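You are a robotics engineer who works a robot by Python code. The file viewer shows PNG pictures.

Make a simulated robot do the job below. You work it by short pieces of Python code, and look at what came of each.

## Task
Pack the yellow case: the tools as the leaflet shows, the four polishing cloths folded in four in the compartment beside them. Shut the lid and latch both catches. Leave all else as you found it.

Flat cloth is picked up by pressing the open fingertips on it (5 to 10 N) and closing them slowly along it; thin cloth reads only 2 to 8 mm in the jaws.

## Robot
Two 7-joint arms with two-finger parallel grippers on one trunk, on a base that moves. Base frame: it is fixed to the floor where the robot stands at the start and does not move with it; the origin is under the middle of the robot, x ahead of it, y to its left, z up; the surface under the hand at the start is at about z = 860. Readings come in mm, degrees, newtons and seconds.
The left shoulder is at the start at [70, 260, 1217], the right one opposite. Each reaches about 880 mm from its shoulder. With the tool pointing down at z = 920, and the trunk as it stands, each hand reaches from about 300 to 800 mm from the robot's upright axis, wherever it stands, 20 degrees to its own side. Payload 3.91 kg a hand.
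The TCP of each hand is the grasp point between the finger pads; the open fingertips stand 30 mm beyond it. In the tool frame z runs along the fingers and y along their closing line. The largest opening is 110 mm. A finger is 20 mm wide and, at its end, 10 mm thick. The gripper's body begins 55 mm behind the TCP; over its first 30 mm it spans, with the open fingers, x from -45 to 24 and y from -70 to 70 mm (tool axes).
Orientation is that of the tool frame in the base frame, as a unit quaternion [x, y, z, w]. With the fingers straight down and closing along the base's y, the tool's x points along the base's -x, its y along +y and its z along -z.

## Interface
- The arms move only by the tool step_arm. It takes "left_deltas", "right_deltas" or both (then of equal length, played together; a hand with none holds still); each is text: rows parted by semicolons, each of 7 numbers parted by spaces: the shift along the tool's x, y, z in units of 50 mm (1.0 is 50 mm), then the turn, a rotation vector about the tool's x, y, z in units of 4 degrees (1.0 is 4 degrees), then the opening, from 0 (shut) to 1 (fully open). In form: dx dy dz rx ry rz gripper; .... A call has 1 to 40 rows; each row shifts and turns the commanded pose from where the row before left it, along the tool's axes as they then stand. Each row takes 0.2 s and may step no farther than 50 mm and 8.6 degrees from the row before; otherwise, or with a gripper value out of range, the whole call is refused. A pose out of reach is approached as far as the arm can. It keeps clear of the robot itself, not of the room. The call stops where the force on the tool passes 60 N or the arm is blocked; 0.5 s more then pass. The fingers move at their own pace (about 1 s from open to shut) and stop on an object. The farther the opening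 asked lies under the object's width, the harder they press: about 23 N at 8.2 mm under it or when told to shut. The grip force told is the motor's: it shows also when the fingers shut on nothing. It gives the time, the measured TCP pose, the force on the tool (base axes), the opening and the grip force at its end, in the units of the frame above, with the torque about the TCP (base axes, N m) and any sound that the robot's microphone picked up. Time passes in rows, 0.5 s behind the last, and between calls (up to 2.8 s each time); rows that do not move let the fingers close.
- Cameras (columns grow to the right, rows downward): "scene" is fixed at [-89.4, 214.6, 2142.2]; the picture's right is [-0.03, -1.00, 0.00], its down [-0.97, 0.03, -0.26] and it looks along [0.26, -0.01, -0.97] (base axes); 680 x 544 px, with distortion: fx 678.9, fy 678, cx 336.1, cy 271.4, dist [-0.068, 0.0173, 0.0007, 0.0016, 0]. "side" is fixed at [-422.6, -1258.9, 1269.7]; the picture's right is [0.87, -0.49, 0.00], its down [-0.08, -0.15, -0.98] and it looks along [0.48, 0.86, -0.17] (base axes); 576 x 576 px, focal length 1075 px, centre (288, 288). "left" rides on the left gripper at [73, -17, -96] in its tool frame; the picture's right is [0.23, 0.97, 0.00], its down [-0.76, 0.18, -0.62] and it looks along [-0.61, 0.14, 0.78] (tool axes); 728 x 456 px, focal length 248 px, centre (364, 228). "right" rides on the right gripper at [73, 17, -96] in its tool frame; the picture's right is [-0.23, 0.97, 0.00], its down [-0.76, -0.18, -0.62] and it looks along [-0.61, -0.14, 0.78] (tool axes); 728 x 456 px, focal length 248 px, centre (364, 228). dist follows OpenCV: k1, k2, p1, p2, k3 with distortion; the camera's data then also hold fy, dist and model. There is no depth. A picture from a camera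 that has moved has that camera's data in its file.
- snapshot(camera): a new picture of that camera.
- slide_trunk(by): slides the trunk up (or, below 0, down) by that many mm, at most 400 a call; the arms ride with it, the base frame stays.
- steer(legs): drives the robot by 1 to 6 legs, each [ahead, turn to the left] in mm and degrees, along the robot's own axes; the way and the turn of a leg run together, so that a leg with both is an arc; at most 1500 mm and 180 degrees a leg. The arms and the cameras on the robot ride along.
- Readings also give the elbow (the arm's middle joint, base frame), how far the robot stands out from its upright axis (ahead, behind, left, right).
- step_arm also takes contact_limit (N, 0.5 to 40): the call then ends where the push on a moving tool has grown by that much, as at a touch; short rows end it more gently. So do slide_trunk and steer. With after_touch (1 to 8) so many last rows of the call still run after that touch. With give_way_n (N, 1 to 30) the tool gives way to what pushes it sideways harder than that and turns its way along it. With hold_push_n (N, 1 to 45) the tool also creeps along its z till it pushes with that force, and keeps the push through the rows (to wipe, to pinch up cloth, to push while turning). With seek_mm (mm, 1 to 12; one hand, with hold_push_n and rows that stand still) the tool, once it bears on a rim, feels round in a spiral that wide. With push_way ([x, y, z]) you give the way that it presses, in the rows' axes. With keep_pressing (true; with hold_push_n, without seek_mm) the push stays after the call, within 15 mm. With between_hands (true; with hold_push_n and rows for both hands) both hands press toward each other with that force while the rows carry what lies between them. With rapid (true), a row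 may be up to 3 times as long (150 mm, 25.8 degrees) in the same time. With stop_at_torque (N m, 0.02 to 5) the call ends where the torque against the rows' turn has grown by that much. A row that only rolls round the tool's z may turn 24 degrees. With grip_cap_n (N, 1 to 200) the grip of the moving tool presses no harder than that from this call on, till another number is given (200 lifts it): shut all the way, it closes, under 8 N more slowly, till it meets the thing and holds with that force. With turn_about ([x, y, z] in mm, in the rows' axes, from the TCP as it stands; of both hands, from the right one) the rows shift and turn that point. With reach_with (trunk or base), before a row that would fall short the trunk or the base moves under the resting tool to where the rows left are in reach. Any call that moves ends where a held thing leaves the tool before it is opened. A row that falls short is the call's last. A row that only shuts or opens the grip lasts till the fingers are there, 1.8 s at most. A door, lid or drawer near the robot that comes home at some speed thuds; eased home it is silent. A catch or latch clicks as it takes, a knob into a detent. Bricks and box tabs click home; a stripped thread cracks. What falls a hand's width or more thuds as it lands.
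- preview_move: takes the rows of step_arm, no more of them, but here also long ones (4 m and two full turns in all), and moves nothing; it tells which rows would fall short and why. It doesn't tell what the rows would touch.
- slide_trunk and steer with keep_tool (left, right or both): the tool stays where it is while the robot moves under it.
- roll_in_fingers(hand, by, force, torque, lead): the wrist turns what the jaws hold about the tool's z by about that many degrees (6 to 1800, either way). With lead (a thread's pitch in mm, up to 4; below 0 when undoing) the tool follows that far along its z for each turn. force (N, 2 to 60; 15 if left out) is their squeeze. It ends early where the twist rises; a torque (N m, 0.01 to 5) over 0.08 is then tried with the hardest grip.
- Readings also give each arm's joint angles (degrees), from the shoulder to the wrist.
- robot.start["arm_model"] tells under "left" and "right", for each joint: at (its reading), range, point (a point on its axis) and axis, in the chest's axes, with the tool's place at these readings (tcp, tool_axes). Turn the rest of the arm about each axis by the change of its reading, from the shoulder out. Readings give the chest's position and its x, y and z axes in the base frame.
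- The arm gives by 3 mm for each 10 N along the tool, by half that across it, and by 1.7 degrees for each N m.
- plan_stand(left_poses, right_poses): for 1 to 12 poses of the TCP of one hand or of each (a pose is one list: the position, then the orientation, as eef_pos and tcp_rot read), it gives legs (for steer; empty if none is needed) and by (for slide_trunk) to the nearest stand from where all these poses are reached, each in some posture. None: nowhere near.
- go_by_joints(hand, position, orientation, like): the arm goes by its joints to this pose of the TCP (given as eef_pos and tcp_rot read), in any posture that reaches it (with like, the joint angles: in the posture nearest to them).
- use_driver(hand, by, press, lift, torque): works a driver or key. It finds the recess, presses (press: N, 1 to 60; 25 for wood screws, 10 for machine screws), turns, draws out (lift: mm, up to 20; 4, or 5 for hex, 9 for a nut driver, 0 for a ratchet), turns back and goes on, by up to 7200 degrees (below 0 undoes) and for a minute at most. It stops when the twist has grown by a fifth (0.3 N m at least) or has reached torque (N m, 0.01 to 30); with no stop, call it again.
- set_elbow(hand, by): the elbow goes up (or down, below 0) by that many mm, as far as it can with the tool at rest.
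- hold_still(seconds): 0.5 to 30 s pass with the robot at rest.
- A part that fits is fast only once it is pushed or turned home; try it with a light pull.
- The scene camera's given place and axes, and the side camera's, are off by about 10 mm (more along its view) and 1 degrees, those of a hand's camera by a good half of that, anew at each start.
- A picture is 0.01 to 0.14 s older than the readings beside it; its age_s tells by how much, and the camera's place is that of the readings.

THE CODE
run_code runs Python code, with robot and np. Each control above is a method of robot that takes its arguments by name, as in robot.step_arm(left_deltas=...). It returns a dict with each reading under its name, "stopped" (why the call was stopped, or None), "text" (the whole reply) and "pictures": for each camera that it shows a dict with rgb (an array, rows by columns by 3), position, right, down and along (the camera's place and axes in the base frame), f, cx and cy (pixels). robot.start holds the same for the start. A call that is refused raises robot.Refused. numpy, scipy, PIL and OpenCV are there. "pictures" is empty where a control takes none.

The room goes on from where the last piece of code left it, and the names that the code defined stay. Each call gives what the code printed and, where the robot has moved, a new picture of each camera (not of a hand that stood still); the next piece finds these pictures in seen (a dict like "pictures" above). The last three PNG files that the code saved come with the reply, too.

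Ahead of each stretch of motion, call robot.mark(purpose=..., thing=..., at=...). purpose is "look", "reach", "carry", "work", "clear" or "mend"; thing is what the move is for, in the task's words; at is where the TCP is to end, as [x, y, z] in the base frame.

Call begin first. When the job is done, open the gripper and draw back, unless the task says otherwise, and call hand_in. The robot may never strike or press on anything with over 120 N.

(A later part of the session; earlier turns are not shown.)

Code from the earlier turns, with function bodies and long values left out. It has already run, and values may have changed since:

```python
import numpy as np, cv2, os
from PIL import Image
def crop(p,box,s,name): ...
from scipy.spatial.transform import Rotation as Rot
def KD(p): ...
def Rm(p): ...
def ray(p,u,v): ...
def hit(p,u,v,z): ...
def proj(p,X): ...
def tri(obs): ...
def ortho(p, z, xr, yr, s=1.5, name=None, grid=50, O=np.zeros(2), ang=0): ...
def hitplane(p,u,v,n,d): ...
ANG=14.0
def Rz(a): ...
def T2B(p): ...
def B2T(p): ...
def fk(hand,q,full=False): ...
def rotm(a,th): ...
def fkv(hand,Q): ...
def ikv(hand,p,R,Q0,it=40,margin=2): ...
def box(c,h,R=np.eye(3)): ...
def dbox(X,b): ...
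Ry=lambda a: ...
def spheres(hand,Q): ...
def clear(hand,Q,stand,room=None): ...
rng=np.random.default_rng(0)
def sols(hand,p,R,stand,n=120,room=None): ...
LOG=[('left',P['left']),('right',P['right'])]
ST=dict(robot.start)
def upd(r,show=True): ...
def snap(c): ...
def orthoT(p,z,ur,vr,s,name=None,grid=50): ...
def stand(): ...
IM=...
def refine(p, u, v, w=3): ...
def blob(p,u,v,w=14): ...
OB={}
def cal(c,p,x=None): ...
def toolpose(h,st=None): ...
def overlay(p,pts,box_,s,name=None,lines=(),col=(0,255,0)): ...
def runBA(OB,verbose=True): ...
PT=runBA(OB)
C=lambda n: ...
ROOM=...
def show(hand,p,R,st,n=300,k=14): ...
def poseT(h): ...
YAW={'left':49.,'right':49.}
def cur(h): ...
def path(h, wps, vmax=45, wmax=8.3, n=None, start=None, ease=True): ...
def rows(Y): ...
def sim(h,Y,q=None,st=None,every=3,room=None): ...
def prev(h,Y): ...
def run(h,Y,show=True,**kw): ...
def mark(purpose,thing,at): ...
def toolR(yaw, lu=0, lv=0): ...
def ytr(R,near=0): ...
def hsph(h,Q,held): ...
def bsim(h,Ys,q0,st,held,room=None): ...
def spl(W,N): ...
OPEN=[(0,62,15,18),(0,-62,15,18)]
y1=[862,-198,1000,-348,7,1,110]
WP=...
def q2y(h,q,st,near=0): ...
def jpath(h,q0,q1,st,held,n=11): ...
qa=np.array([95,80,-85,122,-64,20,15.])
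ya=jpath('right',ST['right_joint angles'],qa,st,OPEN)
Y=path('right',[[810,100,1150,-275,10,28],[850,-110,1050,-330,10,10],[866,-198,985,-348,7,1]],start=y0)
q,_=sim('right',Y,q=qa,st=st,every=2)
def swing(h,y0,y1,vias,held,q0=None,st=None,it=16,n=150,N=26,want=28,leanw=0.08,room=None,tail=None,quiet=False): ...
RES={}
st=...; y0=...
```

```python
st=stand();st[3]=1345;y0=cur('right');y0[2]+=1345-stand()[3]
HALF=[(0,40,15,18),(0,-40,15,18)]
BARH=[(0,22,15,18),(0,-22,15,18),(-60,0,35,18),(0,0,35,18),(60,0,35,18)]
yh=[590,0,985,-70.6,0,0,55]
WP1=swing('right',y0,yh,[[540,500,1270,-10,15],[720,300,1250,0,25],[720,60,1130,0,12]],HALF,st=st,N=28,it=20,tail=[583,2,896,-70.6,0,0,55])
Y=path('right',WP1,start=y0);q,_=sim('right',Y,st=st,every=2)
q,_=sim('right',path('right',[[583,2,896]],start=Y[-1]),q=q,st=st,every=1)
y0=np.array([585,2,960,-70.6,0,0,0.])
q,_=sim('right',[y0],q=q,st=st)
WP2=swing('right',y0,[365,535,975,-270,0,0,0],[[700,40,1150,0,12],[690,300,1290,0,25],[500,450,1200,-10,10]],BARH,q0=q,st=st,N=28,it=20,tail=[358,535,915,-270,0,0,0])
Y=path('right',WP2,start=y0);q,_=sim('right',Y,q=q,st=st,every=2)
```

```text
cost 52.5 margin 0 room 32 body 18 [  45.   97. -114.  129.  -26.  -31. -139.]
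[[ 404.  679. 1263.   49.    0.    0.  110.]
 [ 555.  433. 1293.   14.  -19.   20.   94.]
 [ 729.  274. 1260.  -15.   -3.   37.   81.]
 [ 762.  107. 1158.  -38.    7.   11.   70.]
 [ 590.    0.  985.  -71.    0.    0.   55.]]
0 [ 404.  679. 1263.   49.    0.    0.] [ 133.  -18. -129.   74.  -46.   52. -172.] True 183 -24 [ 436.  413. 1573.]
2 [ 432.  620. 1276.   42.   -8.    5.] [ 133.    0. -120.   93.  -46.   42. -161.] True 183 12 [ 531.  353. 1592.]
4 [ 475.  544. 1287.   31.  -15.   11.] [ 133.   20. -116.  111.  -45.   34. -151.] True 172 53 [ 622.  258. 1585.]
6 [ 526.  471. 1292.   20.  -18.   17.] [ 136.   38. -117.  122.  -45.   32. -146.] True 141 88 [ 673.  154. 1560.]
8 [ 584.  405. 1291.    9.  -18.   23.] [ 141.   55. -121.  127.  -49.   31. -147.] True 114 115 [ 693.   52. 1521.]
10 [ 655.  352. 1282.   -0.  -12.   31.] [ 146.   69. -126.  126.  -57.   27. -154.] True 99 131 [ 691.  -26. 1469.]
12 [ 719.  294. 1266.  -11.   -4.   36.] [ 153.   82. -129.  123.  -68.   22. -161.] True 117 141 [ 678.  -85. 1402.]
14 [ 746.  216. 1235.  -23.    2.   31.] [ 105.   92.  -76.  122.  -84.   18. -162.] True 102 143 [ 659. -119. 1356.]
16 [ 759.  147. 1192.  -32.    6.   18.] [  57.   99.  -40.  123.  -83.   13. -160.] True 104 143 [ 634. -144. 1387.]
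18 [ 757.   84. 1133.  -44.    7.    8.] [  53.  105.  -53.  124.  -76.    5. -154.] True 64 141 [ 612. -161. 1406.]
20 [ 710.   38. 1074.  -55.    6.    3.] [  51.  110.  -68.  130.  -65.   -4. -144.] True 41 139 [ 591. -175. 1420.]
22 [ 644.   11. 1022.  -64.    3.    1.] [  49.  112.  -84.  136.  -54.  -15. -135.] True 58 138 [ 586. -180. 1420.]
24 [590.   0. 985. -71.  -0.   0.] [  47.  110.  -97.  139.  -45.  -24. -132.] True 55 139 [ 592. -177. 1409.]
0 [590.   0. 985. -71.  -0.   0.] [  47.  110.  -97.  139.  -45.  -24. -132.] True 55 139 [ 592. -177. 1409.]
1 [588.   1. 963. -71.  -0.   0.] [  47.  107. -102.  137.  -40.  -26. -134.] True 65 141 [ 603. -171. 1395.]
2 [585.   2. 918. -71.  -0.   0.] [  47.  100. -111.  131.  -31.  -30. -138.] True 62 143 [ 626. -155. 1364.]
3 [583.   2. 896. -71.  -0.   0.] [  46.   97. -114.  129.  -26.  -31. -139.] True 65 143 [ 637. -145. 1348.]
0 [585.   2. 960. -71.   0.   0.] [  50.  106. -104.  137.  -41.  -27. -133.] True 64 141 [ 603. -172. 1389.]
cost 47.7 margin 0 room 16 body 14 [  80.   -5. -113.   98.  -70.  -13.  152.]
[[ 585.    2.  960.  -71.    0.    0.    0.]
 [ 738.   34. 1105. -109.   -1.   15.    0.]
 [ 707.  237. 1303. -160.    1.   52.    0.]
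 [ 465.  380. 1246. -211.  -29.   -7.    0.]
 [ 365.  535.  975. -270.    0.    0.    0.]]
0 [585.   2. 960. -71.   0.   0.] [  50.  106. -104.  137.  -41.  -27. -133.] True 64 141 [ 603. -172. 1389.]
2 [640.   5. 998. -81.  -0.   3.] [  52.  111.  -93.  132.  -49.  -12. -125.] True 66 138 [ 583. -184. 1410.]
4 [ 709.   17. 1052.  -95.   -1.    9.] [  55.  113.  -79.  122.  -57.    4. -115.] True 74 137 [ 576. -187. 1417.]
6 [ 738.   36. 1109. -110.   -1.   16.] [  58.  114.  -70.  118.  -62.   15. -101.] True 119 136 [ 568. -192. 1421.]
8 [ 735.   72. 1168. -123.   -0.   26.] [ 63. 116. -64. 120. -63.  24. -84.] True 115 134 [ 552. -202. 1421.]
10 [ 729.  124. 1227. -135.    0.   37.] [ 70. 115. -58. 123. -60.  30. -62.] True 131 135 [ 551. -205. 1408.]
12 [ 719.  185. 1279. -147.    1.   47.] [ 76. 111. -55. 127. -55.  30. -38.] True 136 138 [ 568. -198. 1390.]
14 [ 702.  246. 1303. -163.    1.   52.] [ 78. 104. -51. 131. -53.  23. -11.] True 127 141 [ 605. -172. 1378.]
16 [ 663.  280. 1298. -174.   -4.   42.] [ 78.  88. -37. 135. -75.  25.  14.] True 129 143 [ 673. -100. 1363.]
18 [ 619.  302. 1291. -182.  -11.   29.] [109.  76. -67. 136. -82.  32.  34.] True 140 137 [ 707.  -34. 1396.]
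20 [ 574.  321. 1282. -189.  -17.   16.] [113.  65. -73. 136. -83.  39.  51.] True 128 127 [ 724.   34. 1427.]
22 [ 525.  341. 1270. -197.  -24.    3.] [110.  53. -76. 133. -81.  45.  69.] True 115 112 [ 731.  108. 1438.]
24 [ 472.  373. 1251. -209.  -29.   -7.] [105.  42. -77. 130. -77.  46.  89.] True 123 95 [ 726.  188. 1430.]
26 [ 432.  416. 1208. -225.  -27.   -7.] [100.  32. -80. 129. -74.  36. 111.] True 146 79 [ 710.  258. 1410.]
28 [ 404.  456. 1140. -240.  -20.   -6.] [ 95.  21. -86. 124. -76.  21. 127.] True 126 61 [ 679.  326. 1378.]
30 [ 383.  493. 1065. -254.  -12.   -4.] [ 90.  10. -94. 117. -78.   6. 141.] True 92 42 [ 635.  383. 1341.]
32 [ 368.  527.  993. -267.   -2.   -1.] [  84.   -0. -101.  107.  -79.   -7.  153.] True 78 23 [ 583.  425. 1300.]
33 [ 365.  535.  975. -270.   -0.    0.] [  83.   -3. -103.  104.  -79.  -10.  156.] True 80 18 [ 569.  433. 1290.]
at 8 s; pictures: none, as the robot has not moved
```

```python
st=stand();st[3]=1420;y0=cur('right');y0[2]+=1420-stand()[3]
WP1=swing('right',y0,yh,[[540,520,1300,-5,10],[720,320,1250,0,20],[740,70,1110,0,12]],HALF,st=st,N=28,it=20,tail=[583,2,896,-70.6,0,0,55])
Y=path('right',WP1,start=y0);q,_=sim('right',Y,st=st,every=2)
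q,_=sim('right',path('right',[[583,2,896]],start=Y[-1]),q=q,st=st,every=1)
y0=np.array([585,2,940,-70.6,0,0,0.])
q,_=sim('right',[y0],q=q,st=st)
WP2=swing('right',y0,[365,535,975,-270,0,0,0],[[720,50,1130,0,12],[690,310,1290,0,25],[500,450,1200,-10,10]],BARH,q0=q,st=st,N=28,it=20,tail=[358,535,915,-270,0,0,0])
Y=path('right',WP2,start=y0);q,_=sim('right',Y,q=q,st=st,every=2)
```

```text
cost 47.0 margin 0 room 29 body 18 [  46.   85. -126.  117.  -11.  -30. -141.]
[[ 404.  679. 1338.   49.    0.    0.  110.]
 [ 499.  507. 1336.   25.  -15.   14.   99.]
 [ 711.  309. 1278.  -11.   -7.   31.   82.]
 [ 720.   69. 1124.  -46.    6.    1.   66.]
 [ 590.    0.  985.  -71.    0.    0.   55.]]
0 [ 404.  679. 1338.   49.    0.    0.] [ 133.  -18. -129.   74.  -46.   52. -172.] True 252 -24 [ 436.  413. 1648.]
2 [ 431.  620. 1338.   42.   -7.    5.] [ 132.    0. -120.   94.  -46.   39. -161.] True 252 12 [ 534.  356. 1661.]
4 [ 473.  544. 1337.   31.  -14.   11.] [ 131.   20. -117.  113.  -44.   30. -150.] True 213 53 [ 625.  268. 1650.]
6 [ 527.  477. 1334.   20.  -15.   17.] [ 134.   36. -120.  124.  -45.   24. -146.] True 181 84 [ 674.  173. 1631.]
8 [ 596.  426. 1323.   11.  -13.   23.] [ 136.   50. -125.  126.  -48.   21. -150.] True 146 109 [ 698.   86. 1596.]
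10 [ 665.  377. 1306.    1.  -10.   28.] [ 139.   64. -130.  124.  -52.   20. -157.] True 121 126 [ 704.   11. 1549.]
12 [ 711.  310. 1279.  -11.   -7.   31.] [ 144.   78. -134.  123.  -60.   17. -160.] True 119 139 [ 691.  -60. 1489.]
14 [ 716.  232. 1242.  -22.   -3.   24.] [ 150.   89. -135.  127.  -77.   13. -157.] True 109 143 [ 672. -102. 1435.]
16 [ 718.  157. 1198.  -31.    2.   12.] [  75.   94.  -66.  130.  -84.    5. -153.] True 99 143 [ 653. -126. 1432.]
18 [ 720.   89. 1145.  -42.    5.    2.] [  65.   99.  -72.  129.  -80.   -6. -148.] True 59 143 [ 636. -144. 1440.]
20 [ 700.   39. 1081.  -54.    5.    0.] [  59.  103.  -86.  127.  -62.  -15. -145.] True 36 142 [ 616. -163. 1451.]
22 [ 640.   11. 1025.  -64.    3.    0.] [  54.  104. -102.  129.  -44.  -23. -141.] True 58 142 [ 614. -165. 1450.]
24 [590.   0. 985. -71.  -0.  -0.] [  50.  100. -114.  130.  -30.  -29. -139.] True 55 143 [ 626. -155. 1433.]
0 [590.   0. 985. -71.  -0.  -0.] [  50.  100. -114.  130.  -30.  -29. -139.] True 55 143 [ 626. -155. 1433.]
1 [588.   1. 963. -71.  -0.  -0.] [  49.   96. -118.  127.  -25.  -30. -140.] True 65 143 [ 638. -143. 1418.]
2 [585.   2. 918. -71.  -0.  -0.] [  47.   89. -123.  120.  -16.  -30. -141.] True 62 143 [ 658. -117. 1384.]
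3 [583.   2. 896. -71.  -0.  -0.] [  45.   85. -125.  117.  -11.  -30. -141.] True 65 142 [ 666. -104. 1365.]
0 [585.   2. 940. -71.   0.   0.] [  49.   92. -122.  124.  -20.  -31. -141.] True 61 143 [ 649. -130. 1400.]
cost 47.5 margin 0 room 16 body 10 [  69.   -5. -114.   86.  -67.  -19.  141.]
[[ 585.    2.  940.  -71.    0.    0.    0.]
 [ 804.  155. 1160. -131.   16.   25.    0.]
 [ 662.  329. 1321. -180.  -16.   25.    0.]
 [ 505.  477. 1188. -224.  -18.   13.    0.]
 [ 365.  535.  975. -270.    0.    0.    0.]]
0 [585.   2. 940. -71.   0.   0.] [  49.   92. -122.  124.  -20.  -31. -141.] True 61 143 [ 649. -130. 1400.]
2 [640.  20. 973. -79.   5.   5.] [  54.   99. -116.  124.  -23.  -26. -135.] True 54 143 [ 630. -152. 1426.]
4 [ 709.   50. 1021.  -92.   11.   12.] [  60.  104. -108.  121.  -27.  -19. -124.] True 41 142 [ 610. -169. 1442.]
6 [ 765.   86. 1074. -107.   14.   19.] [  65.  105.  -98.  119.  -34.  -11. -108.] True 69 142 [ 605. -173. 1445.]
8 [ 799.  129. 1130. -123.   16.   24.] [ 70. 103. -88. 117. -44.  -7. -87.] True 44 142 [ 614. -166. 1440.]
10 [ 799.  178. 1188. -139.   14.   25.] [ 75.  98. -77. 120. -60.  -4. -61.] True 81 143 [ 637. -144. 1433.]
12 [ 767.  224. 1246. -152.    4.   25.] [ 81.  90. -66. 120. -78.   8. -36.] True 110 143 [ 671. -103. 1428.]
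14 [ 724.  269. 1292. -163.   -8.   25.] [113.  82. -91. 119. -82.  22. -14.] True 131 140 [ 695.  -63. 1453.]
16 [ 671.  320. 1320. -177.  -16.   25.] [113.  74. -89. 122. -77.  29.  14.] True 153 136 [ 712.  -22. 1473.]
18 [ 616.  379. 1301. -193.  -17.   23.] [109.  64. -89. 127. -70.  23.  44.] True 133 126 [ 729.   41. 1483.]
20 [ 563.  432. 1252. -208.  -18.   19.] [103.  52. -91. 128. -66.  14.  69.] True 87 110 [ 738.  130. 1477.]
22 [ 511.  473. 1194. -222.  -18.   13.] [ 96.  38. -94. 124. -65.   7.  89.] True 78 90 [ 727.  219. 1452.]
24 [ 460.  501. 1133. -238.  -16.    9.] [ 90.  26. -98. 119. -65.  -1. 109.] True 97 70 [ 698.  296. 1416.]
26 [ 415.  523. 1065. -253.  -10.    5.] [  84.   13. -102.  111.  -68.   -9.  128.] True 124 47 [ 646.  367. 1375.]
28 [ 374.  534.  994. -267.   -2.    1.] [  77.   -0. -108.   99.  -72.  -15.  144.] True 103 22 [ 578.  418. 1328.]
29 [ 365.  535.  975. -270.    0.    0.] [  75.   -3. -110.   95.  -73.  -16.  148.] True 105 15 [ 558.  426. 1315.]
at 8 s; pictures: none, as the robot has not moved
```

```python
def swing(h,y0,y1,vias,held,q0=None,st=None,it=20,n=160,N=28,want=28,leanw=0.05,room=None,tail=None,quiet=False):
    st=st or stand();q0=ST[h+'_joint angles'] if q0 is None else q0;mu=np.array(vias,float);sd=np.tile([30,30,20,8,8.],(len(mu),1))
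    y0=np.array(y0,float);y1=np.array(y1,float)
    T=np.zeros((0,7)) if tail is None else y1+np.outer(np.linspace(0,1,4)[1:],np.array(tail,float)-y1)
    def W(v):
        Pp=np.vstack([y0[:3],v[:,:3],y1[:3]]);s=np.r_[0,np.cumsum(np.linalg.norm(np.diff(Pp,axis=0),axis=1))];s/=s[-1]
        w=y0+np.outer(s,y1-y0);w[1:-1,:3]=v[:,:3];w[1:-1,4:6]=v[:,3:];return w
    best=(1e9,mu)
    for k in range(it):
        V=mu+sd*rng.standard_normal((n,)+mu.shape);V[0]=best[1];Ys=np.array([np.vstack([spl(W(v),N),T]) for v in V])
        mg,dr,db,QQ=bsim(h,Ys,q0,st,held,room);dr=dr[:,2:N-1];dq=np.abs(np.diff(QQ[:,:,:6],axis=1)).max(2)
        c=np.linalg.norm(np.diff(Ys[:,:,:3],axis=1),axis=2).sum(1)/45+leanw*np.linalg.norm(Ys[:,:,4:6],axis=2).max(1)+0.003*(dq**2).sum(1)+0.02*np.abs(np.diff(Ys[:,:,4:6],axis=1)).sum((1,2))
        c+=0.8*np.maximum(0,8-mg[:,2:]).sum(1)+0.5*np.maximum(0,want-dr).sum(1)+0.03*np.maximum(0,10-db[:,2:]).sum(1)
        o=np.argsort(c)
        if c[o[0]]<best[0]: best=(c[o[0]],V[o[0]].copy(),mg[o[0],2:].min(),dr[o[0]].min(),db[o[0],2:].min(),dq[o[0]].max(),QQ[o[0],-1])
        mu=V[o[:16]].mean(0);sd=0.6*sd+0.4*V[o[:16]].std(0)
    print('cost %.1f margin %.0f room %.0f body %.0f maxdq %.0f'%(best[0],*best[2:6]),best[6].round())
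    if not quiet: print(W(best[1]).round())
    return W(best[1])[1:].tolist()
st=stand();st[3]=1420;y0=cur('right');y0[2]+=1420-stand()[3]
WP1=swing('right',y0,yh,[[560,520,1280,-10,10],[740,320,1240,0,28],[760,80,1090,3,18]],HALF,st=st,it=30,tail=[583,2,896,-70.6,0,0,55])
Y=path('right',WP1,start=y0);q,_=sim('right',Y,st=st,every=2)
q,_=sim('right',path('right',[[583,2,896]],start=Y[-1]),q=q,st=st,every=0)
y0=np.array([585,2,940,-70.6,0,0,0.])
q,_=sim('right',[y0],q=q,st=st)
WP2=swing('right',y0,[365,535,975,-270,0,0,0],[[790,140,1140,5,28],[690,320,1300,-8,30],[500,470,1180,-15,10]],BARH,q0=q,st=st,it=30,tail=[358,535,915,-270,0,0,0])
Y=path('right',WP2,start=y0);q,_=sim('right',Y,q=q,st=st,every=2)
```

```text
cost 67.4 margin 0 room 27 body 20 maxdq 56 [  55.   84. -136.  117.  -10.  -30. -141.]
[[ 404.  679. 1338.   49.    0.    0.  110.]
 [ 487.  476. 1302.   23.  -14.   18.   98.]
 [ 727.  303. 1255.  -13.    5.   27.   82.]
 [ 737.   78. 1156.  -42.    9.    4.   68.]
 [ 590.    0.  985.  -71.    0.    0.   55.]]
0 [ 404.  679. 1338.   49.    0.    0.] [ 133.  -18. -129.   74.  -46.   52. -172.] True 252 -24 [ 436.  413. 1648.]
2 [ 420.  615. 1328.   42.   -7.    6.] [ 131.    1. -118.   98.  -46.   35. -158.] True 252 13 [ 537.  357. 1659.]
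4 [ 453.  533. 1313.   31.  -13.   14.] [ 130.   20. -116.  120.  -43.   21. -146.] True 207 53 [ 629.  272. 1642.]
6 [ 501.  460. 1298.   20.  -14.   19.] [ 130.   36. -119.  133.  -43.   13. -141.] True 164 85 [ 682.  179. 1616.]
8 [ 575.  413. 1287.   10.   -9.   22.] [ 133.   50. -125.  134.  -47.   11. -146.] True 122 108 [ 703.   97. 1588.]
10 [ 655.  374. 1277.    1.   -3.   25.] [ 136.   61. -130.  130.  -53.    8. -153.] True 98 123 [ 707.   31. 1555.]
12 [ 722.  319. 1261.  -10.    4.   27.] [ 140.   73. -135.  127.  -60.    4. -158.] True 103 135 [ 699.  -35. 1509.]
14 [ 732.  235. 1233.  -22.    7.   22.] [ 148.   87. -136.  130.  -75.    2. -155.] True 102 143 [ 676.  -95. 1445.]
16 [ 735.  152. 1202.  -31.    8.   12.] [  78.   95.  -69.  130.  -84.   -0. -154.] True 104 143 [ 649. -131. 1432.]
18 [ 737.   77. 1155.  -42.    9.    4.] [  72.  102.  -77.  128.  -79.   -7. -152.] True 73 143 [ 621. -160. 1441.]
20 [ 700.   31. 1090.  -55.    7.    1.] [  67.  106.  -92.  129.  -64.  -15. -146.] True 48 141 [ 599. -178. 1449.]
22 [ 639.    7. 1030.  -64.    3.    0.] [  63.  106. -108.  130.  -48.  -23. -142.] True 63 141 [ 600. -177. 1445.]
24 [590.   0. 985. -71.   0.   0.] [  60.  101. -122.  130.  -33.  -29. -139.] True 55 143 [ 619. -162. 1428.]
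0 [585.   2. 940. -71.   0.   0.] [  60.   93. -132.  124.  -21.  -31. -141.] True 61 143 [ 647. -133. 1399.]
cost 33.5 margin 8 room 28 body 10 maxdq 10 [  67.   -4. -110.   85.  -70.  -21.  139.]
[[ 585.    2.  940.  -71.    0.    0.    0.]
 [ 807.  210. 1168. -138.    0.   26.    0.]
 [ 685.  339. 1313. -178.   -5.   31.    0.]
 [ 471.  453. 1178. -227.  -15.    8.    0.]
 [ 365.  535.  975. -270.    0.    0.    0.]]
0 [585.   2. 940. -71.   0.   0.] [  60.   93. -132.  124.  -21.  -31. -141.] True 61 143 [ 647. -133. 1399.]
2 [640.  26. 966. -79.   0.   4.] [  67.   97. -124.  121.  -32.  -21. -133.] True 46 143 [ 633. -148. 1412.]
4 [ 707.   64. 1007.  -91.    0.   10.] [  73.   98. -114.  115.  -42.   -9. -120.] True 30 143 [ 631. -151. 1416.]
6 [ 762.  109. 1056. -105.    0.   17.] [  79.   97. -106.  110.  -50.    1. -105.] True 48 143 [ 640. -141. 1414.]
8 [ 795.  157. 1108. -121.    0.   22.] [ 85.  94. -99. 107. -57.   6. -87.] True 32 144 [ 654. -125. 1414.]
10 [ 807.  206. 1163. -136.    0.   26.] [ 90.  90. -94. 106. -63.   9. -66.] True 73 143 [ 670. -105. 1418.]
12 [ 785.  255. 1226. -151.   -0.   29.] [ 96.  86. -88. 112. -70.  11. -40.] True 84 142 [ 684.  -84. 1427.]
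14 [ 738.  299. 1285. -165.   -2.   30.] [102.  81. -82. 120. -75.  14. -12.] True 125 140 [ 698.  -58. 1442.]
16 [ 678.  344. 1312. -180.   -5.   31.] [105.  74. -79. 128. -75.  15.  20.] True 133 136 [ 715.  -18. 1459.]
18 [ 614.  381. 1290. -195.   -9.   26.] [103.  64. -80. 134. -74.  12.  50.] True 127 126 [ 733.   49. 1469.]
20 [ 549.  412. 1249. -208.  -12.   18.] [ 99.  50. -84. 135. -74.  10.  77.] True 97 108 [ 739.  139. 1467.]
22 [ 489.  442. 1197. -222.  -15.   10.] [ 94.  37. -88. 132. -73.   6.  98.] True 104 87 [ 725.  231. 1444.]
24 [ 441.  474. 1139. -237.  -14.    5.] [ 88.  24. -92. 125. -74.  -1. 117.] True 121 67 [ 692.  308. 1405.]
26 [ 401.  503. 1069. -252.   -9.    2.] [ 82.  12. -98. 114. -75.  -9. 132.] True 110 45 [ 640.  371. 1360.]
28 [ 371.  529.  994. -267.   -2.    0.] [  75.    0. -104.   99.  -76.  -16.  144.] True 91 22 [ 577.  413. 1313.]
29 [ 365.  535.  975. -270.   -0.   -0.] [  73.   -3. -106.   94.  -76.  -18.  146.] True 94 16 [ 559.  421. 1301.]
at 8 s; pictures: none, as the robot has not moved
```

```python
mark('reach','grey bar',yh)
r=upd(robot.slide_trunk(by=118),'right')
R3=snap('right');st=stand()
WP1=swing('right',cur('right'),yh,[[600,480,1330,-15,18],[740,300,1290,-3,32],[810,170,1120,0,26]],HALF,it=30,tail=[583,2,896,-70.6,0,0,55])
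Y=path('right',WP1);q,_=sim('right',Y,st=st,every=2)
```

```text
t=10.2 stop=None
 right T[ 405.1  680.1 1336.5] F[ 0.1 -0.  -0.1] w110.1 g0.1 q[ 133  -18 -129   74  -46   52 -172] el[ 437.  415. 1647.] chest [ 121.  236. 1420.] 
cost 68.0 margin 0 room 29 body 30 maxdq 35 [  56.   84. -138.  117.   -9.  -30. -141.]
[[ 405.  680. 1336.   49.    0.    0.  110.]
 [ 576.  414. 1318.   12.  -27.   18.   93.]
 [ 736.  341. 1249.  -11.    5.   18.   83.]
 [ 779.  191. 1110.  -35.    1.   37.   71.]
 [ 590.    0.  985.  -71.    0.    0.   55.]]
0 [ 405.  680. 1336.   49.    0.    0.] [ 133.  -18. -129.   74.  -46.   52. -172.] True 251 -24 [ 437.  415. 1647.]
2 [ 426.  628. 1336.   43.   -9.    4.] [ 131.   -0. -120.   92.  -45.   41. -162.] True 251 12 [ 536.  363. 1655.]
4 [ 463.  551. 1333.   34.  -20.   10.] [ 128.   21. -116.  111.  -41.   32. -153.] True 207 55 [ 638.  272. 1634.]
6 [ 511.  479. 1328.   24.  -25.   16.] [ 128.   39. -117.  122.  -40.   30. -150.] True 170 89 [ 693.  173. 1603.]
8 [ 571.  418. 1319.   13.  -27.   18.] [ 131.   52. -122.  123.  -45.   33. -151.] True 139 111 [ 710.   88. 1573.]
10 [ 642.  385. 1300.    3.  -16.   18.] [ 135.   56. -128.  121.  -54.   29. -155.] True 124 118 [ 708.   57. 1569.]
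12 [ 700.  365. 1276.   -4.   -2.   18.] [ 136.   58. -132.  121.  -59.   15. -155.] True 108 120 [ 708.   46. 1564.]
14 [ 747.  321. 1230.  -15.    4.   20.] [ 135.   67. -137.  120.  -59.    4. -156.] True 88 130 [ 710.    0. 1521.]
16 [ 769.  261. 1171.  -24.    3.   29.] [ 134.   87. -140.  117.  -54.    2. -166.] True 50 143 [ 680.  -90. 1431.]
18 [ 779.  197. 1115.  -34.    1.   37.] [  63.   97.  -87.  111.  -33.   10. -172.] True 45 143 [ 644. -137. 1427.]
20 [ 759.  130. 1065.  -46.    1.   33.] [  58.  100.  -97.  110.  -24.   12. -167.] True 28 143 [ 629. -153. 1437.]
22 [ 706.   74. 1026.  -56.    0.   24.] [  54.  103. -103.  115.  -23.    2. -160.] True 43 142 [ 617. -162. 1447.]
24 [640.  28. 999. -65.   0.  11.] [  50.  103. -108.  124.  -25.  -14. -150.] True 59 142 [ 617. -162. 1448.]
26 [590.  -0. 985. -71.  -0.  -0.] [  47.  100. -112.  130.  -29.  -29. -139.] True 55 143 [ 629. -152. 1435.]
at 10 s; pictures: scene, right, left, side
```

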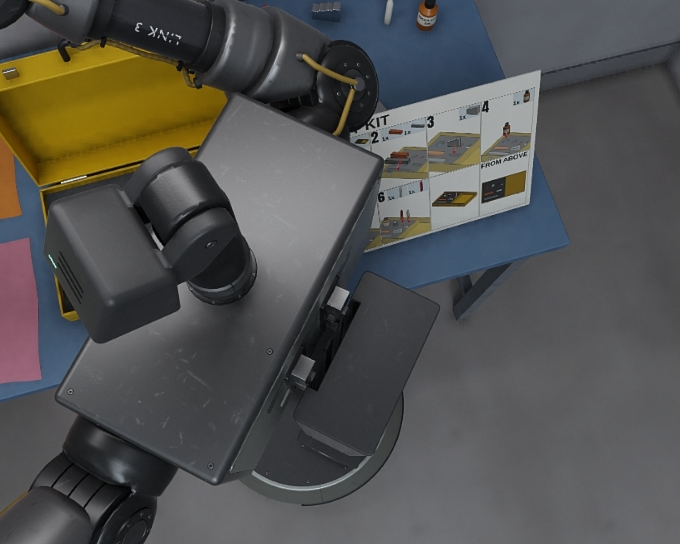

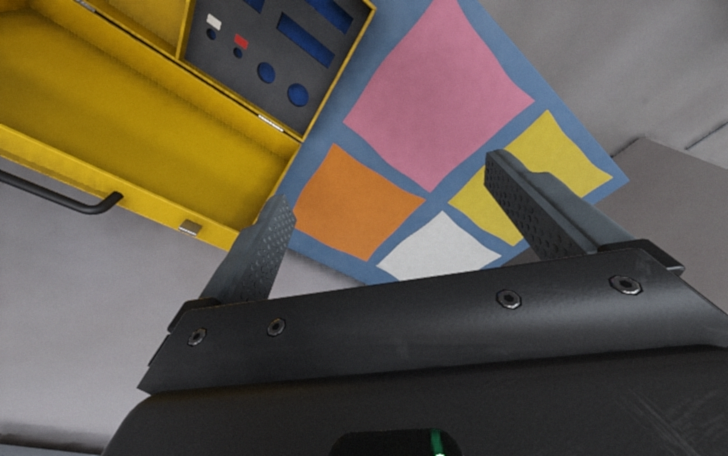

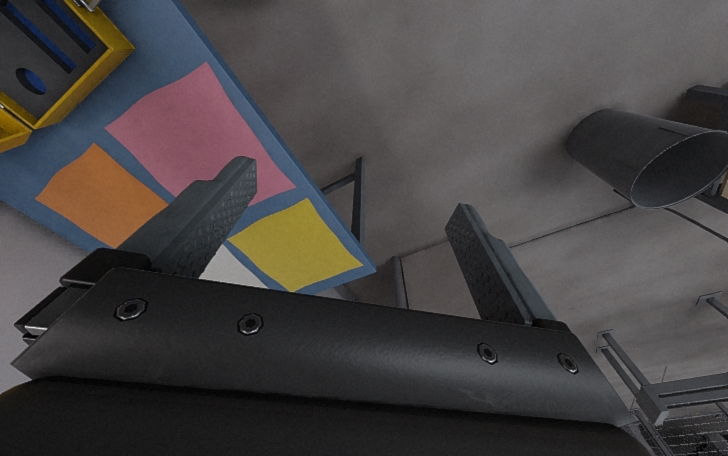

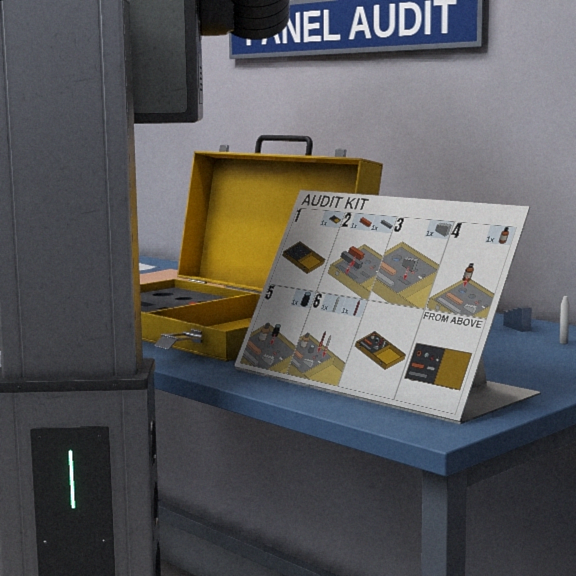

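```python
L3=seen['left'];LOG.append(('left',L3));S3=seen['scene'];Sd3=seen['side']
qa=np.array([98,78,-78,124,-73,14,-150.])
ya=jpath('right',ST['right_joint angles'],qa,st,OPEN)
y0=np.r_[ya,110]
WP1=swing('right',y0,yh,[[790,200,1170,0,26],[740,70,1050,0,14]],HALF,q0=qa,it=16,N=16,tail=[583,2,896,-70.6,0,0,55])
Y=path('right',WP1,start=y0);q,_=sim('right',Y,q=qa,st=st,every=2)
```

```text
[ 405.  680. 1337.   49.   -0.   -0.] [ 133.  -18. -129.   74.  -46.   52. -172.] 251 231 -24 [ 437.  415. 1647.]
[ 433.  661. 1335.   44.   -7.    1.] [ 130.   -8. -124.   79.  -49.   49. -169.] 251 210 -2 [ 499.  396. 1643.]
[ 461.  640. 1333.   38.  -12.    3.] [ 126.    2. -119.   84.  -52.   45. -167.] 235 189 18 [ 557.  370. 1630.]
[ 491.  616. 1331.   32.  -17.    6.] [ 122.   11. -113.   89.  -54.   41. -165.] 210 170 38 [ 610.  336. 1612.]
[ 522.  589. 1328.   26.  -20.   10.] [ 119.   21. -108.   94.  -57.   37. -163.] 180 150 57 [ 656.  296. 1588.]
[ 555.  558. 1324.   20.  -22.   14.] [ 116.   30. -103.   99.  -60.   33. -161.] 155 121 75 [ 692.  249. 1560.]
[ 588.  523. 1318.   13.  -23.   18.] [ 112.   40.  -98.  104.  -62.   29. -159.] 138 97 91 [ 719.  197. 1532.]
[ 621.  483. 1311.    6.  -21.   23.] [ 108.   49.  -93.  109.  -65.   26. -156.] 125 75 106 [ 734.  140. 1504.]
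[ 653.  437. 1302.   -2.  -18.   27.] [ 105.   59.  -88.  114.  -68.   22. -154.] 114 55 120 [ 738.   82. 1478.]
[ 681.  386. 1293.  -10.  -13.   30.] [ 102.   68.  -83.  119.  -70.   18. -152.] 105 40 131 [ 729.   22. 1457.]
[ 704.  329. 1284.  -19.   -6.   31.] [  98.   78.  -78.  124.  -73.   14. -150.] 113 38 138 [ 710.  -37. 1441.]
cost 18.5 margin 8 room 29 body 142 maxdq 9 [  57.   84. -139.  117.   -9.  -30. -141.]
[[ 704.  329. 1284.  -19.   -6.   31.  110.]
 [ 782.  214. 1154.  -36.   -3.   26.   91.]
 [ 758.   76. 1058.  -52.   -3.   10.   75.]
 [ 590.    0.  985.  -71.    0.    0.   55.]]
0 [ 704.  329. 1284.  -19.   -6.   31.] [  98.   78.  -78.  124.  -73.   14. -150.] True 113 138 [ 710.  -37. 1441.]
2 [ 742.  297. 1241.  -24.   -4.   31.] [  93.   83.  -82.  118.  -69.   12. -157.] True 104 141 [ 697.  -63. 1428.]
4 [ 777.  244. 1181.  -32.   -3.   28.] [  87.   88.  -87.  112.  -64.   10. -162.] True 67 143 [ 680.  -91. 1419.]
6 [ 780.  177. 1125.  -41.   -3.   23.] [  81.   93.  -92.  109.  -60.    9. -163.] True 57 143 [ 661. -117. 1416.]
8 [ 767.  104. 1078.  -48.   -3.   14.] [  77.   96.  -97.  108.  -60.    5. -161.] True 32 144 [ 646. -135. 1418.]
10 [ 728.   45. 1031.  -58.   -3.    6.] [  71.   99. -104.  111.  -54.   -3. -153.] True 37 143 [ 632. -150. 1422.]
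12 [ 653.   12. 1001.  -66.   -1.    2.] [  66.  102. -114.  122.  -44.  -17. -144.] True 58 142 [ 617. -164. 1428.]
14 [590.  -0. 985. -71.   0.   0.] [  63.  101. -124.  130.  -34.  -29. -139.] True 55 142 [ 617. -164. 1426.]
at 10 s; pictures: none, as the robot has not moved
```

```python
def quatT(y): return Rot.from_matrix(Rz(ANG)@toolR(*y[3:6])).as_quat().tolist()
def gbj(h,y,like):
    r=robot.go_by_joints(hand=h,position=T2B(y[:3]).tolist(),orientation=quatT(y),like=[float(a) for a in like]);YAW[h]=y[3];return upd(r,h)
yh=[586,1,950,-70.6,0,0,55]
mark('reach','grey bar',yh)
r=gbj('right',ya,qa)
R4=snap('right')
Y=path('right',[[782,214,1154,-36,-3,26,91],[752,72,1058,-52,-3,10,75],[620,10,995,-68,0,1,58],yh]);q,m=sim('right',Y,every=4);print(m)
pv=prev('right',Y);print(pv)
if 'every row' in pv and m>20: r=run('right',Y);R5=snap('right')
crop(R4,(0,0,728,456),2,'a.png')
```

```text
t=14.0 stop=None
 right T[ 704.3  328.7 1284.1] F[-0.4  0.3  0.1] w110.1 g0.0 q[  96   78  -75  124  -74   14 -150] el[ 710.  -37. 1438.] chest [ 121.  235. 1419.] 
0 [ 704.  329. 1284.  -18.   -6.   31.] [  96.   78.  -75.  124.  -74.   14. -150.] True 113 138 [ 710.  -36. 1438.]
4 [ 776.  248. 1186.  -31.   -3.   28.] [  85.   87.  -84.  112.  -65.   11. -162.] True 69 142 [ 682.  -89. 1418.]
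8 [ 767.  114. 1087.  -46.   -3.   16.] [  75.   96.  -93.  109.  -60.    6. -162.] True 38 144 [ 647. -135. 1420.]
12 [ 660.   23. 1017.  -64.   -1.    3.] [  65.  102. -109.  124.  -48.  -16. -143.] True 49 142 [ 616. -165. 1432.]
15 [586.   1. 950. -71.   0.   0.] [  59.   95. -129.  125.  -23.  -31. -141.] True 64 143 [ 642. -140. 1406.]
28.882519019121233
every row is in reach
t=18.2 stop=None
 right T[587.4   1.2 949.6] F[0.  0.1 0.1] w55.5 g0.0 q[  54   94 -124  125  -23  -31 -140] el[ 644. -138. 1407.] chest [ 121.  235. 1419.] {"right joints allow a turn about the tool's z of": [310.0, -30.0]}
at 18 s; pictures: scene, right, side, a.png
```

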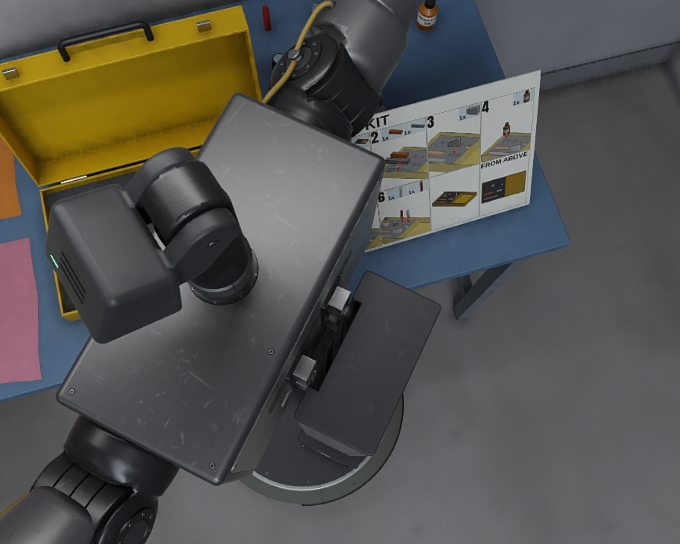

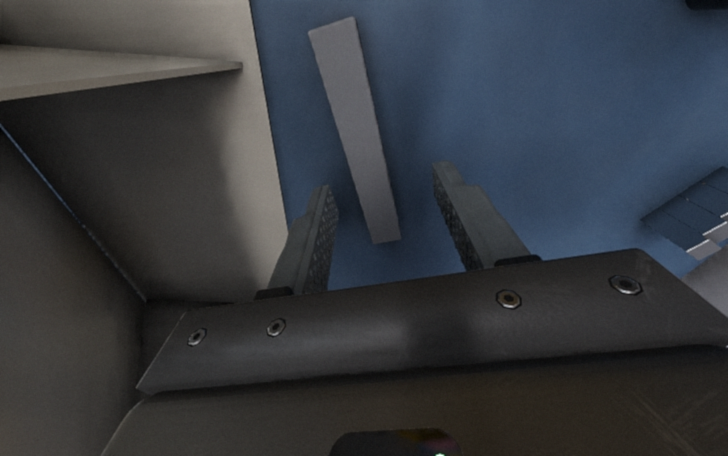

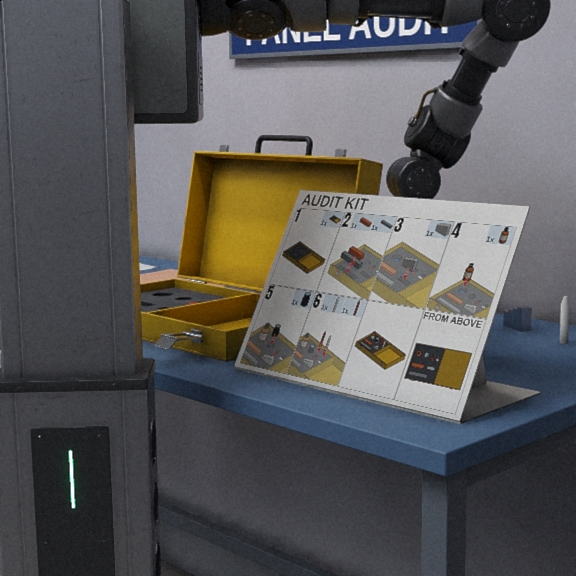

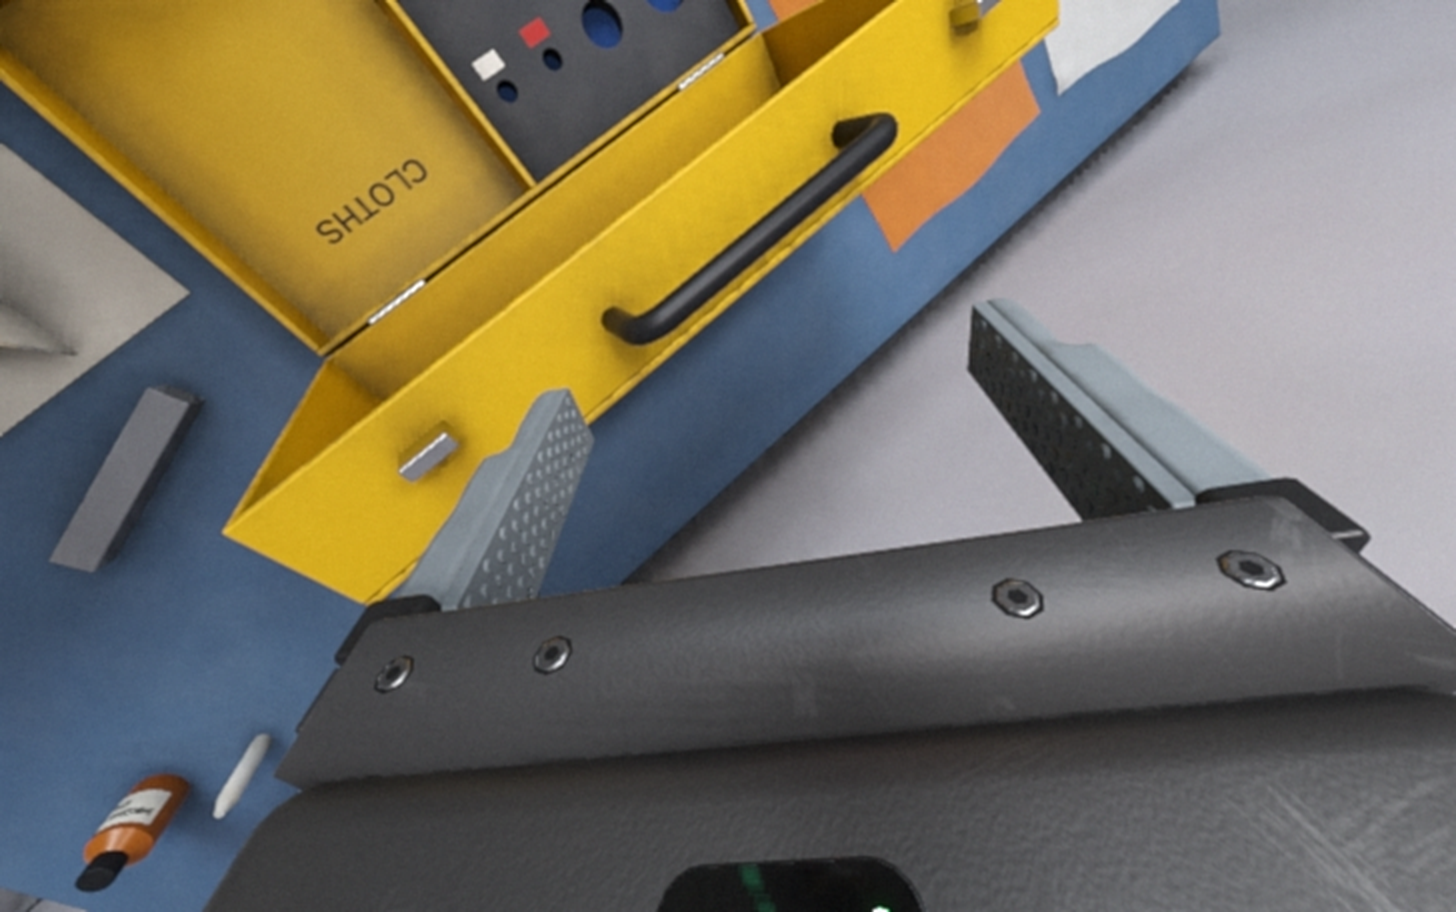

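```python
IM.update({'R3':('right',R3),'L3':('left',L3),'R4':('right',R4),'R5':('right',R5)})
def addobs(k,n,uv=None,kind='corner',w=3,tol=3):
    if uv is None: uv=proj(C(n),PT[k])[0]
    c=refine(IM[n][1],*uv,w=w) if kind=='corner' else blob(IM[n][1],*uv,w=w)
    if np.linalg.norm(c-uv)>tol: print('skip',k,n,np.round(uv,1),c.round(1));return
    OB.setdefault(k,{})[n]=c
for k in('P1','P3','O1','O2','O3','W2','Y1','Y2','Y3'): addobs(k,'R3')
for k in('P1','P3','P4','O1','Y1','Y2','Y3'): addobs(k,'L3')
addobs('P2','R3',(430,192));addobs('O3','R4');addobs('W2','R4')
addobs('O4','R4',(447,125));addobs('O4','L3',(37,198))
addobs('Y4','R3',(515,246));addobs('Y4','L3',(292,292))
for k in('red','white'):
    addobs(k,'R3',kind='blob',w=13);addobs(k,'R4',kind='blob',w=14)
for k in('bar1','bar2'): addobs(k,'R5',tol=5);addobs(k,'R4')
addobs('bar3','R5',(353,17));addobs('bar3','R4',(94,201))
addobs('bar4','R5',(309,32));addobs('bar4','R4',(74,194));addobs('bar4','R0',(473,65.5));addobs('bar4','R1',(454,59));addobs('bar4','L0',(110,153.5))
addobs('lidTR','R4',(183,302),tol=2)
PT=runBA(OB)
crop(R5,(280,0,460,260),4,'a.png')
```

```text
left [ 2.07 -0.15  4.91  0.44  0.15 -0.28] [0.3  0.73 0.8  0.07 0.04 0.03]
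right [-9.34  4.25  1.98  0.27 -0.25 -0.44] [0.31 0.7  0.74 0.06 0.05 0.04]
scene [ 4.74 -2.04 15.35  0.15  0.88 -1.49] [5.7  5.57 2.61 0.25 0.24 0.09]
side [ 4.75 -3.87  8.04  0.03 -0.71  1.08] [6.46 5.88 4.87 0.21 0.23 0.31]
table z 862.5 1.1 finger [ 9.1 55.5 27.7] cost 29.792680635429782
P1 [509.2 680.3 862.3] 0.3
P2 [520.  961.7 862.5] 0.1
P3 [236.8 977.4 862.4] 0.1
P4 [226.1 696.4 862.1] 0.3
O1 [560.4 688.8 861.7] 0.3
O2 [541.9 968.5 862.9] 0.2
O3 [824.7 982.9 863. ] 0.3
W2 [ 822.6 1020.8  862.8] 0.3
Y1 [ 513.5 1020.6  863.2] 0.3
Y2 [ 230.3 1013.3  862.5] 0.1
Y3 [ 216.7 1294.   862.7] 0.3
bar1 [593.5 -73.2 884.3] 0.6
bar2 [616.4 -65.1 884.2] 0.5
bar3 [563.9  75.5 884.3] 0.6
lfTR [ 481.1 -289.4 1126.8] 0.6
lfTL [ 460.3  129.3 1130.6] 0.1
lfBL [308.9 122.4 872.6] 0.0
lfBR [ 330.  -295.8  868.7] 0.2
tabFR [ 233.8 -352.4  862.1] 0.1
lidTR [ 704.8  176.3 1156.1] 0.2
red [494.9 461.6 893. ] 0.2
white [496.  415.7 892.9] 0.3
O4 [842.7 702.9 862.5] 0.0
Y4 [ 500.1 1302.   862.6] 0.4
bar4 [540.9  66.6 884.1] 0.6
at 18 s; pictures: a.png
```

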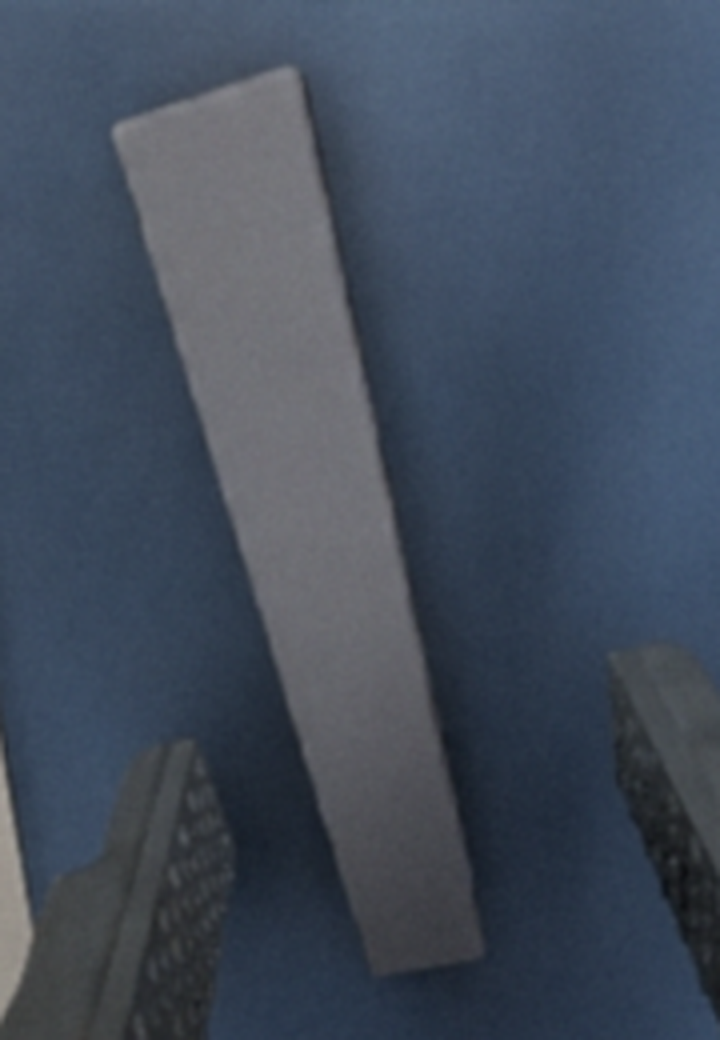

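```python
ims=[orthoT(C(n),893,(300,600),(370,650),2.4,None,50) for n in('L0','L1','R2','R3','L3','S')]
ims=[np.clip(i.astype(float)*1.7,0,255).astype(np.uint8) for i in ims]
Image.fromarray(np.vstack([np.hstack(ims[:3]),np.hstack(ims[3:])])).save('a.png')
```

```text
at 18 s; pictures: none, as the robot has not moved
```

View /workdir/runs/start0/a.png

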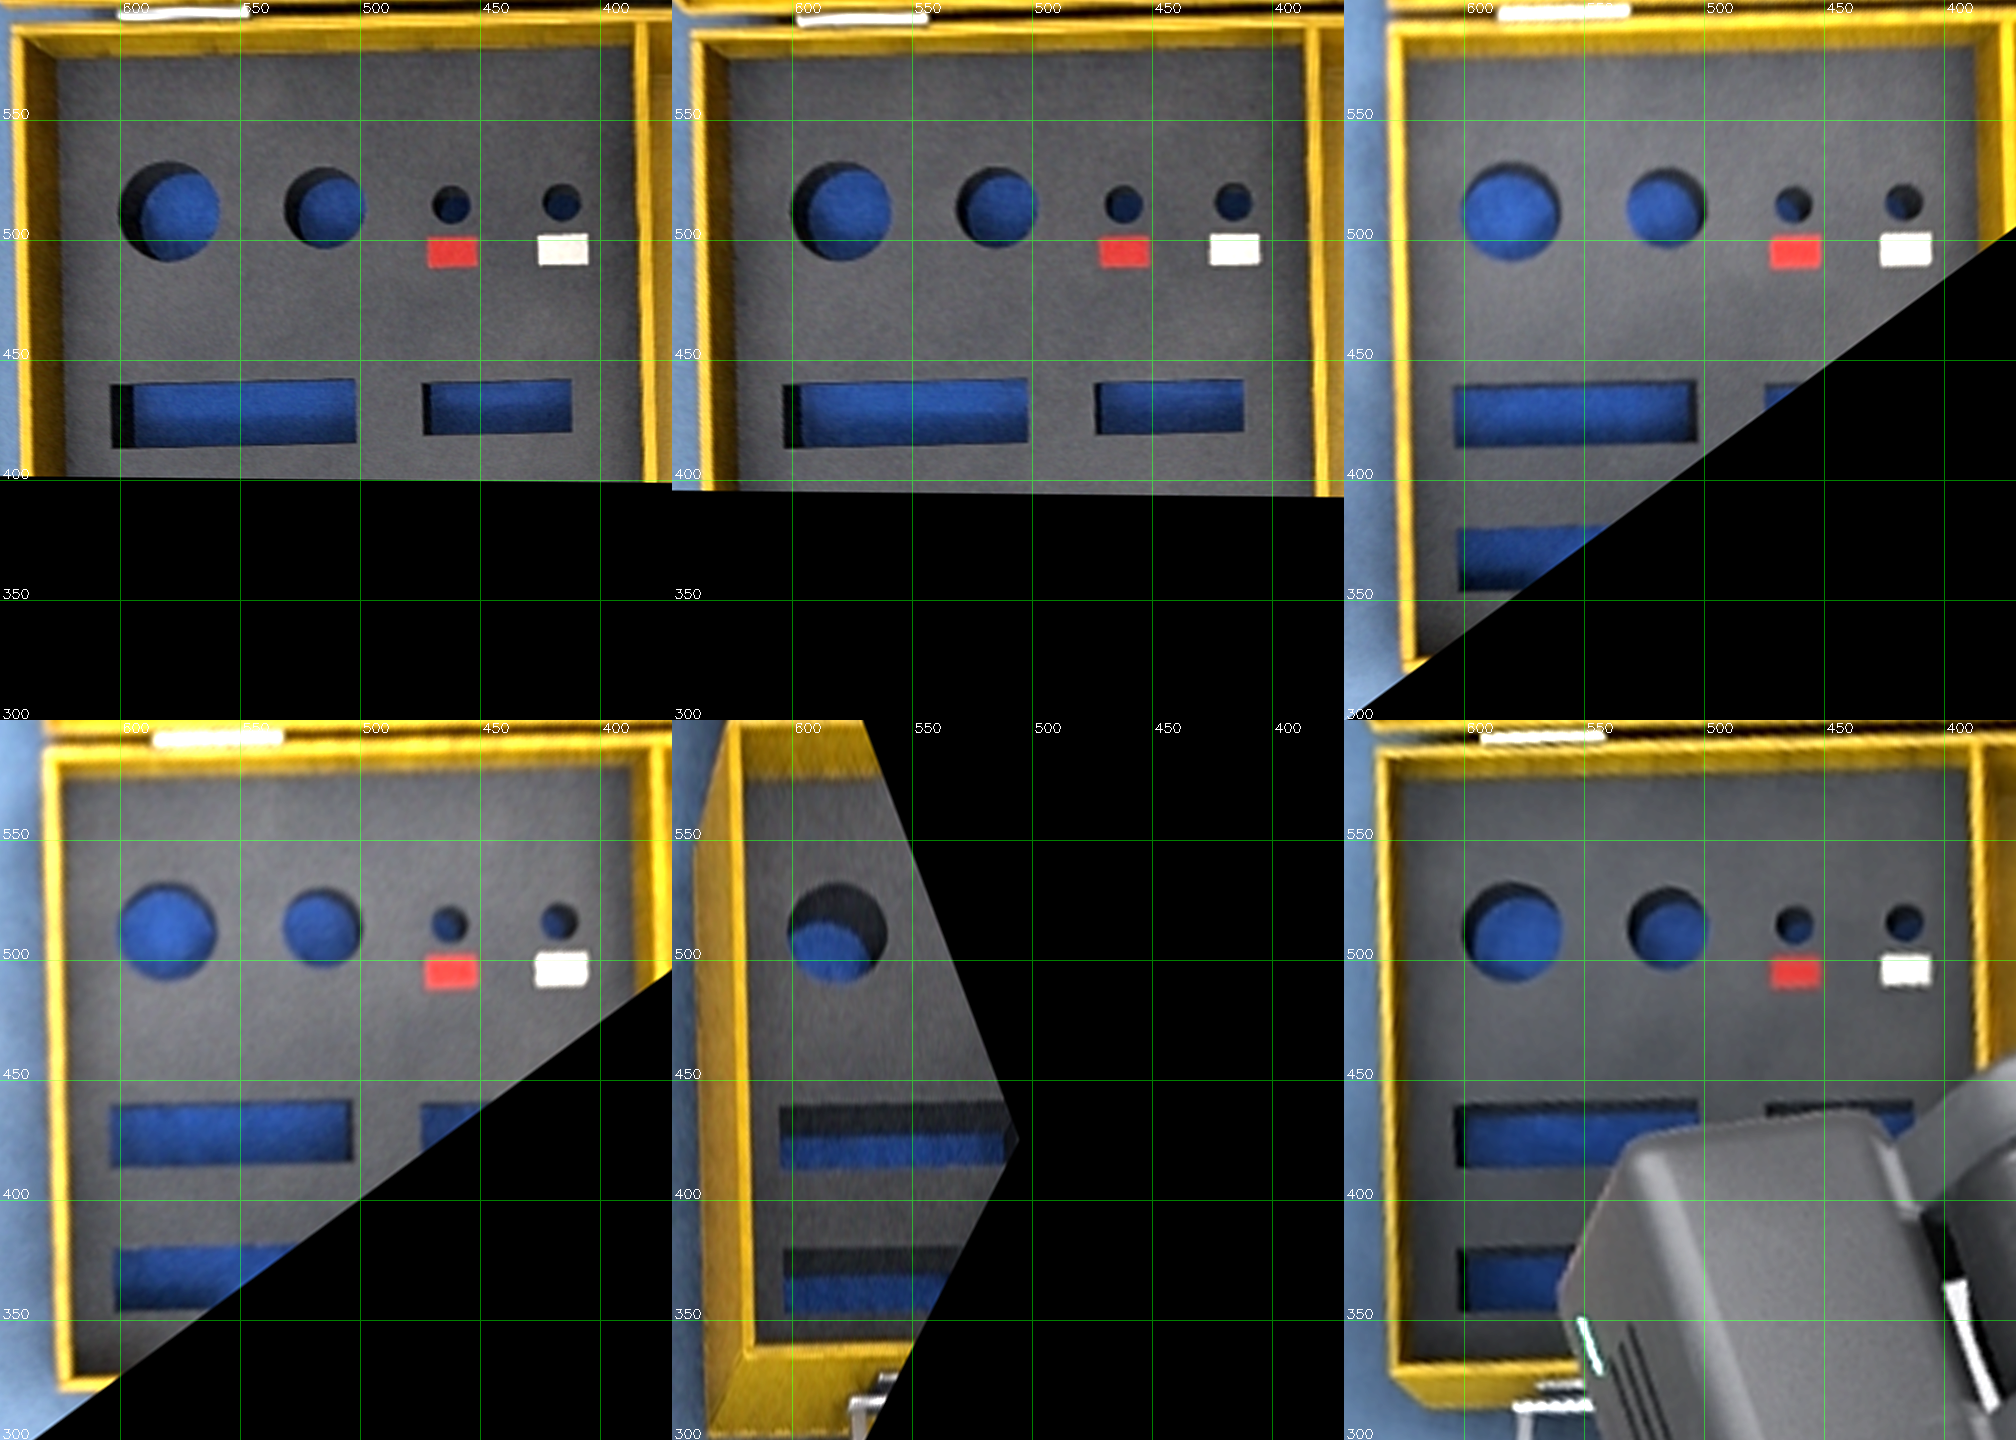

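```python
def hold(Y,n=1,g=None):
    y=Y[-1].copy()
    if g is not None: y[6]=g
    return np.vstack([Y]+[y]*n)
print(cur('right').round(2))
yg=[578.7,1.0,907.3,-69.44,0,0,42]
mark('reach','grey bar',yg)
Y=path('right',[[579.5,1,928,-69.44,0,0,46],yg],vmax=20)
Y=hold(Y,1,0)
r=run('right',Y);print(cur('right').round(2));R6=snap('right')
crop(R6,(230,0,530,300),3,'a.png')
```

```text
[587.44   1.22 949.6  -70.72   0.25  -0.07  55.  ]
t=20.0 stop=None
 right T[578.5   1.3 907.5] F[ 0.2 -0.1  0.1] w24.6 g22.9 q[  49   87 -128  120  -12  -32 -143] el[ 664. -109. 1374.] chest [ 121.  235. 1419.] {"right joints allow a turn about the tool's z of": [310.0, -30.0]}
[578.5    1.29 907.5  -69.54   0.17  -0.15   0.  ]
at 20 s; pictures: scene, right, side, a.png
```

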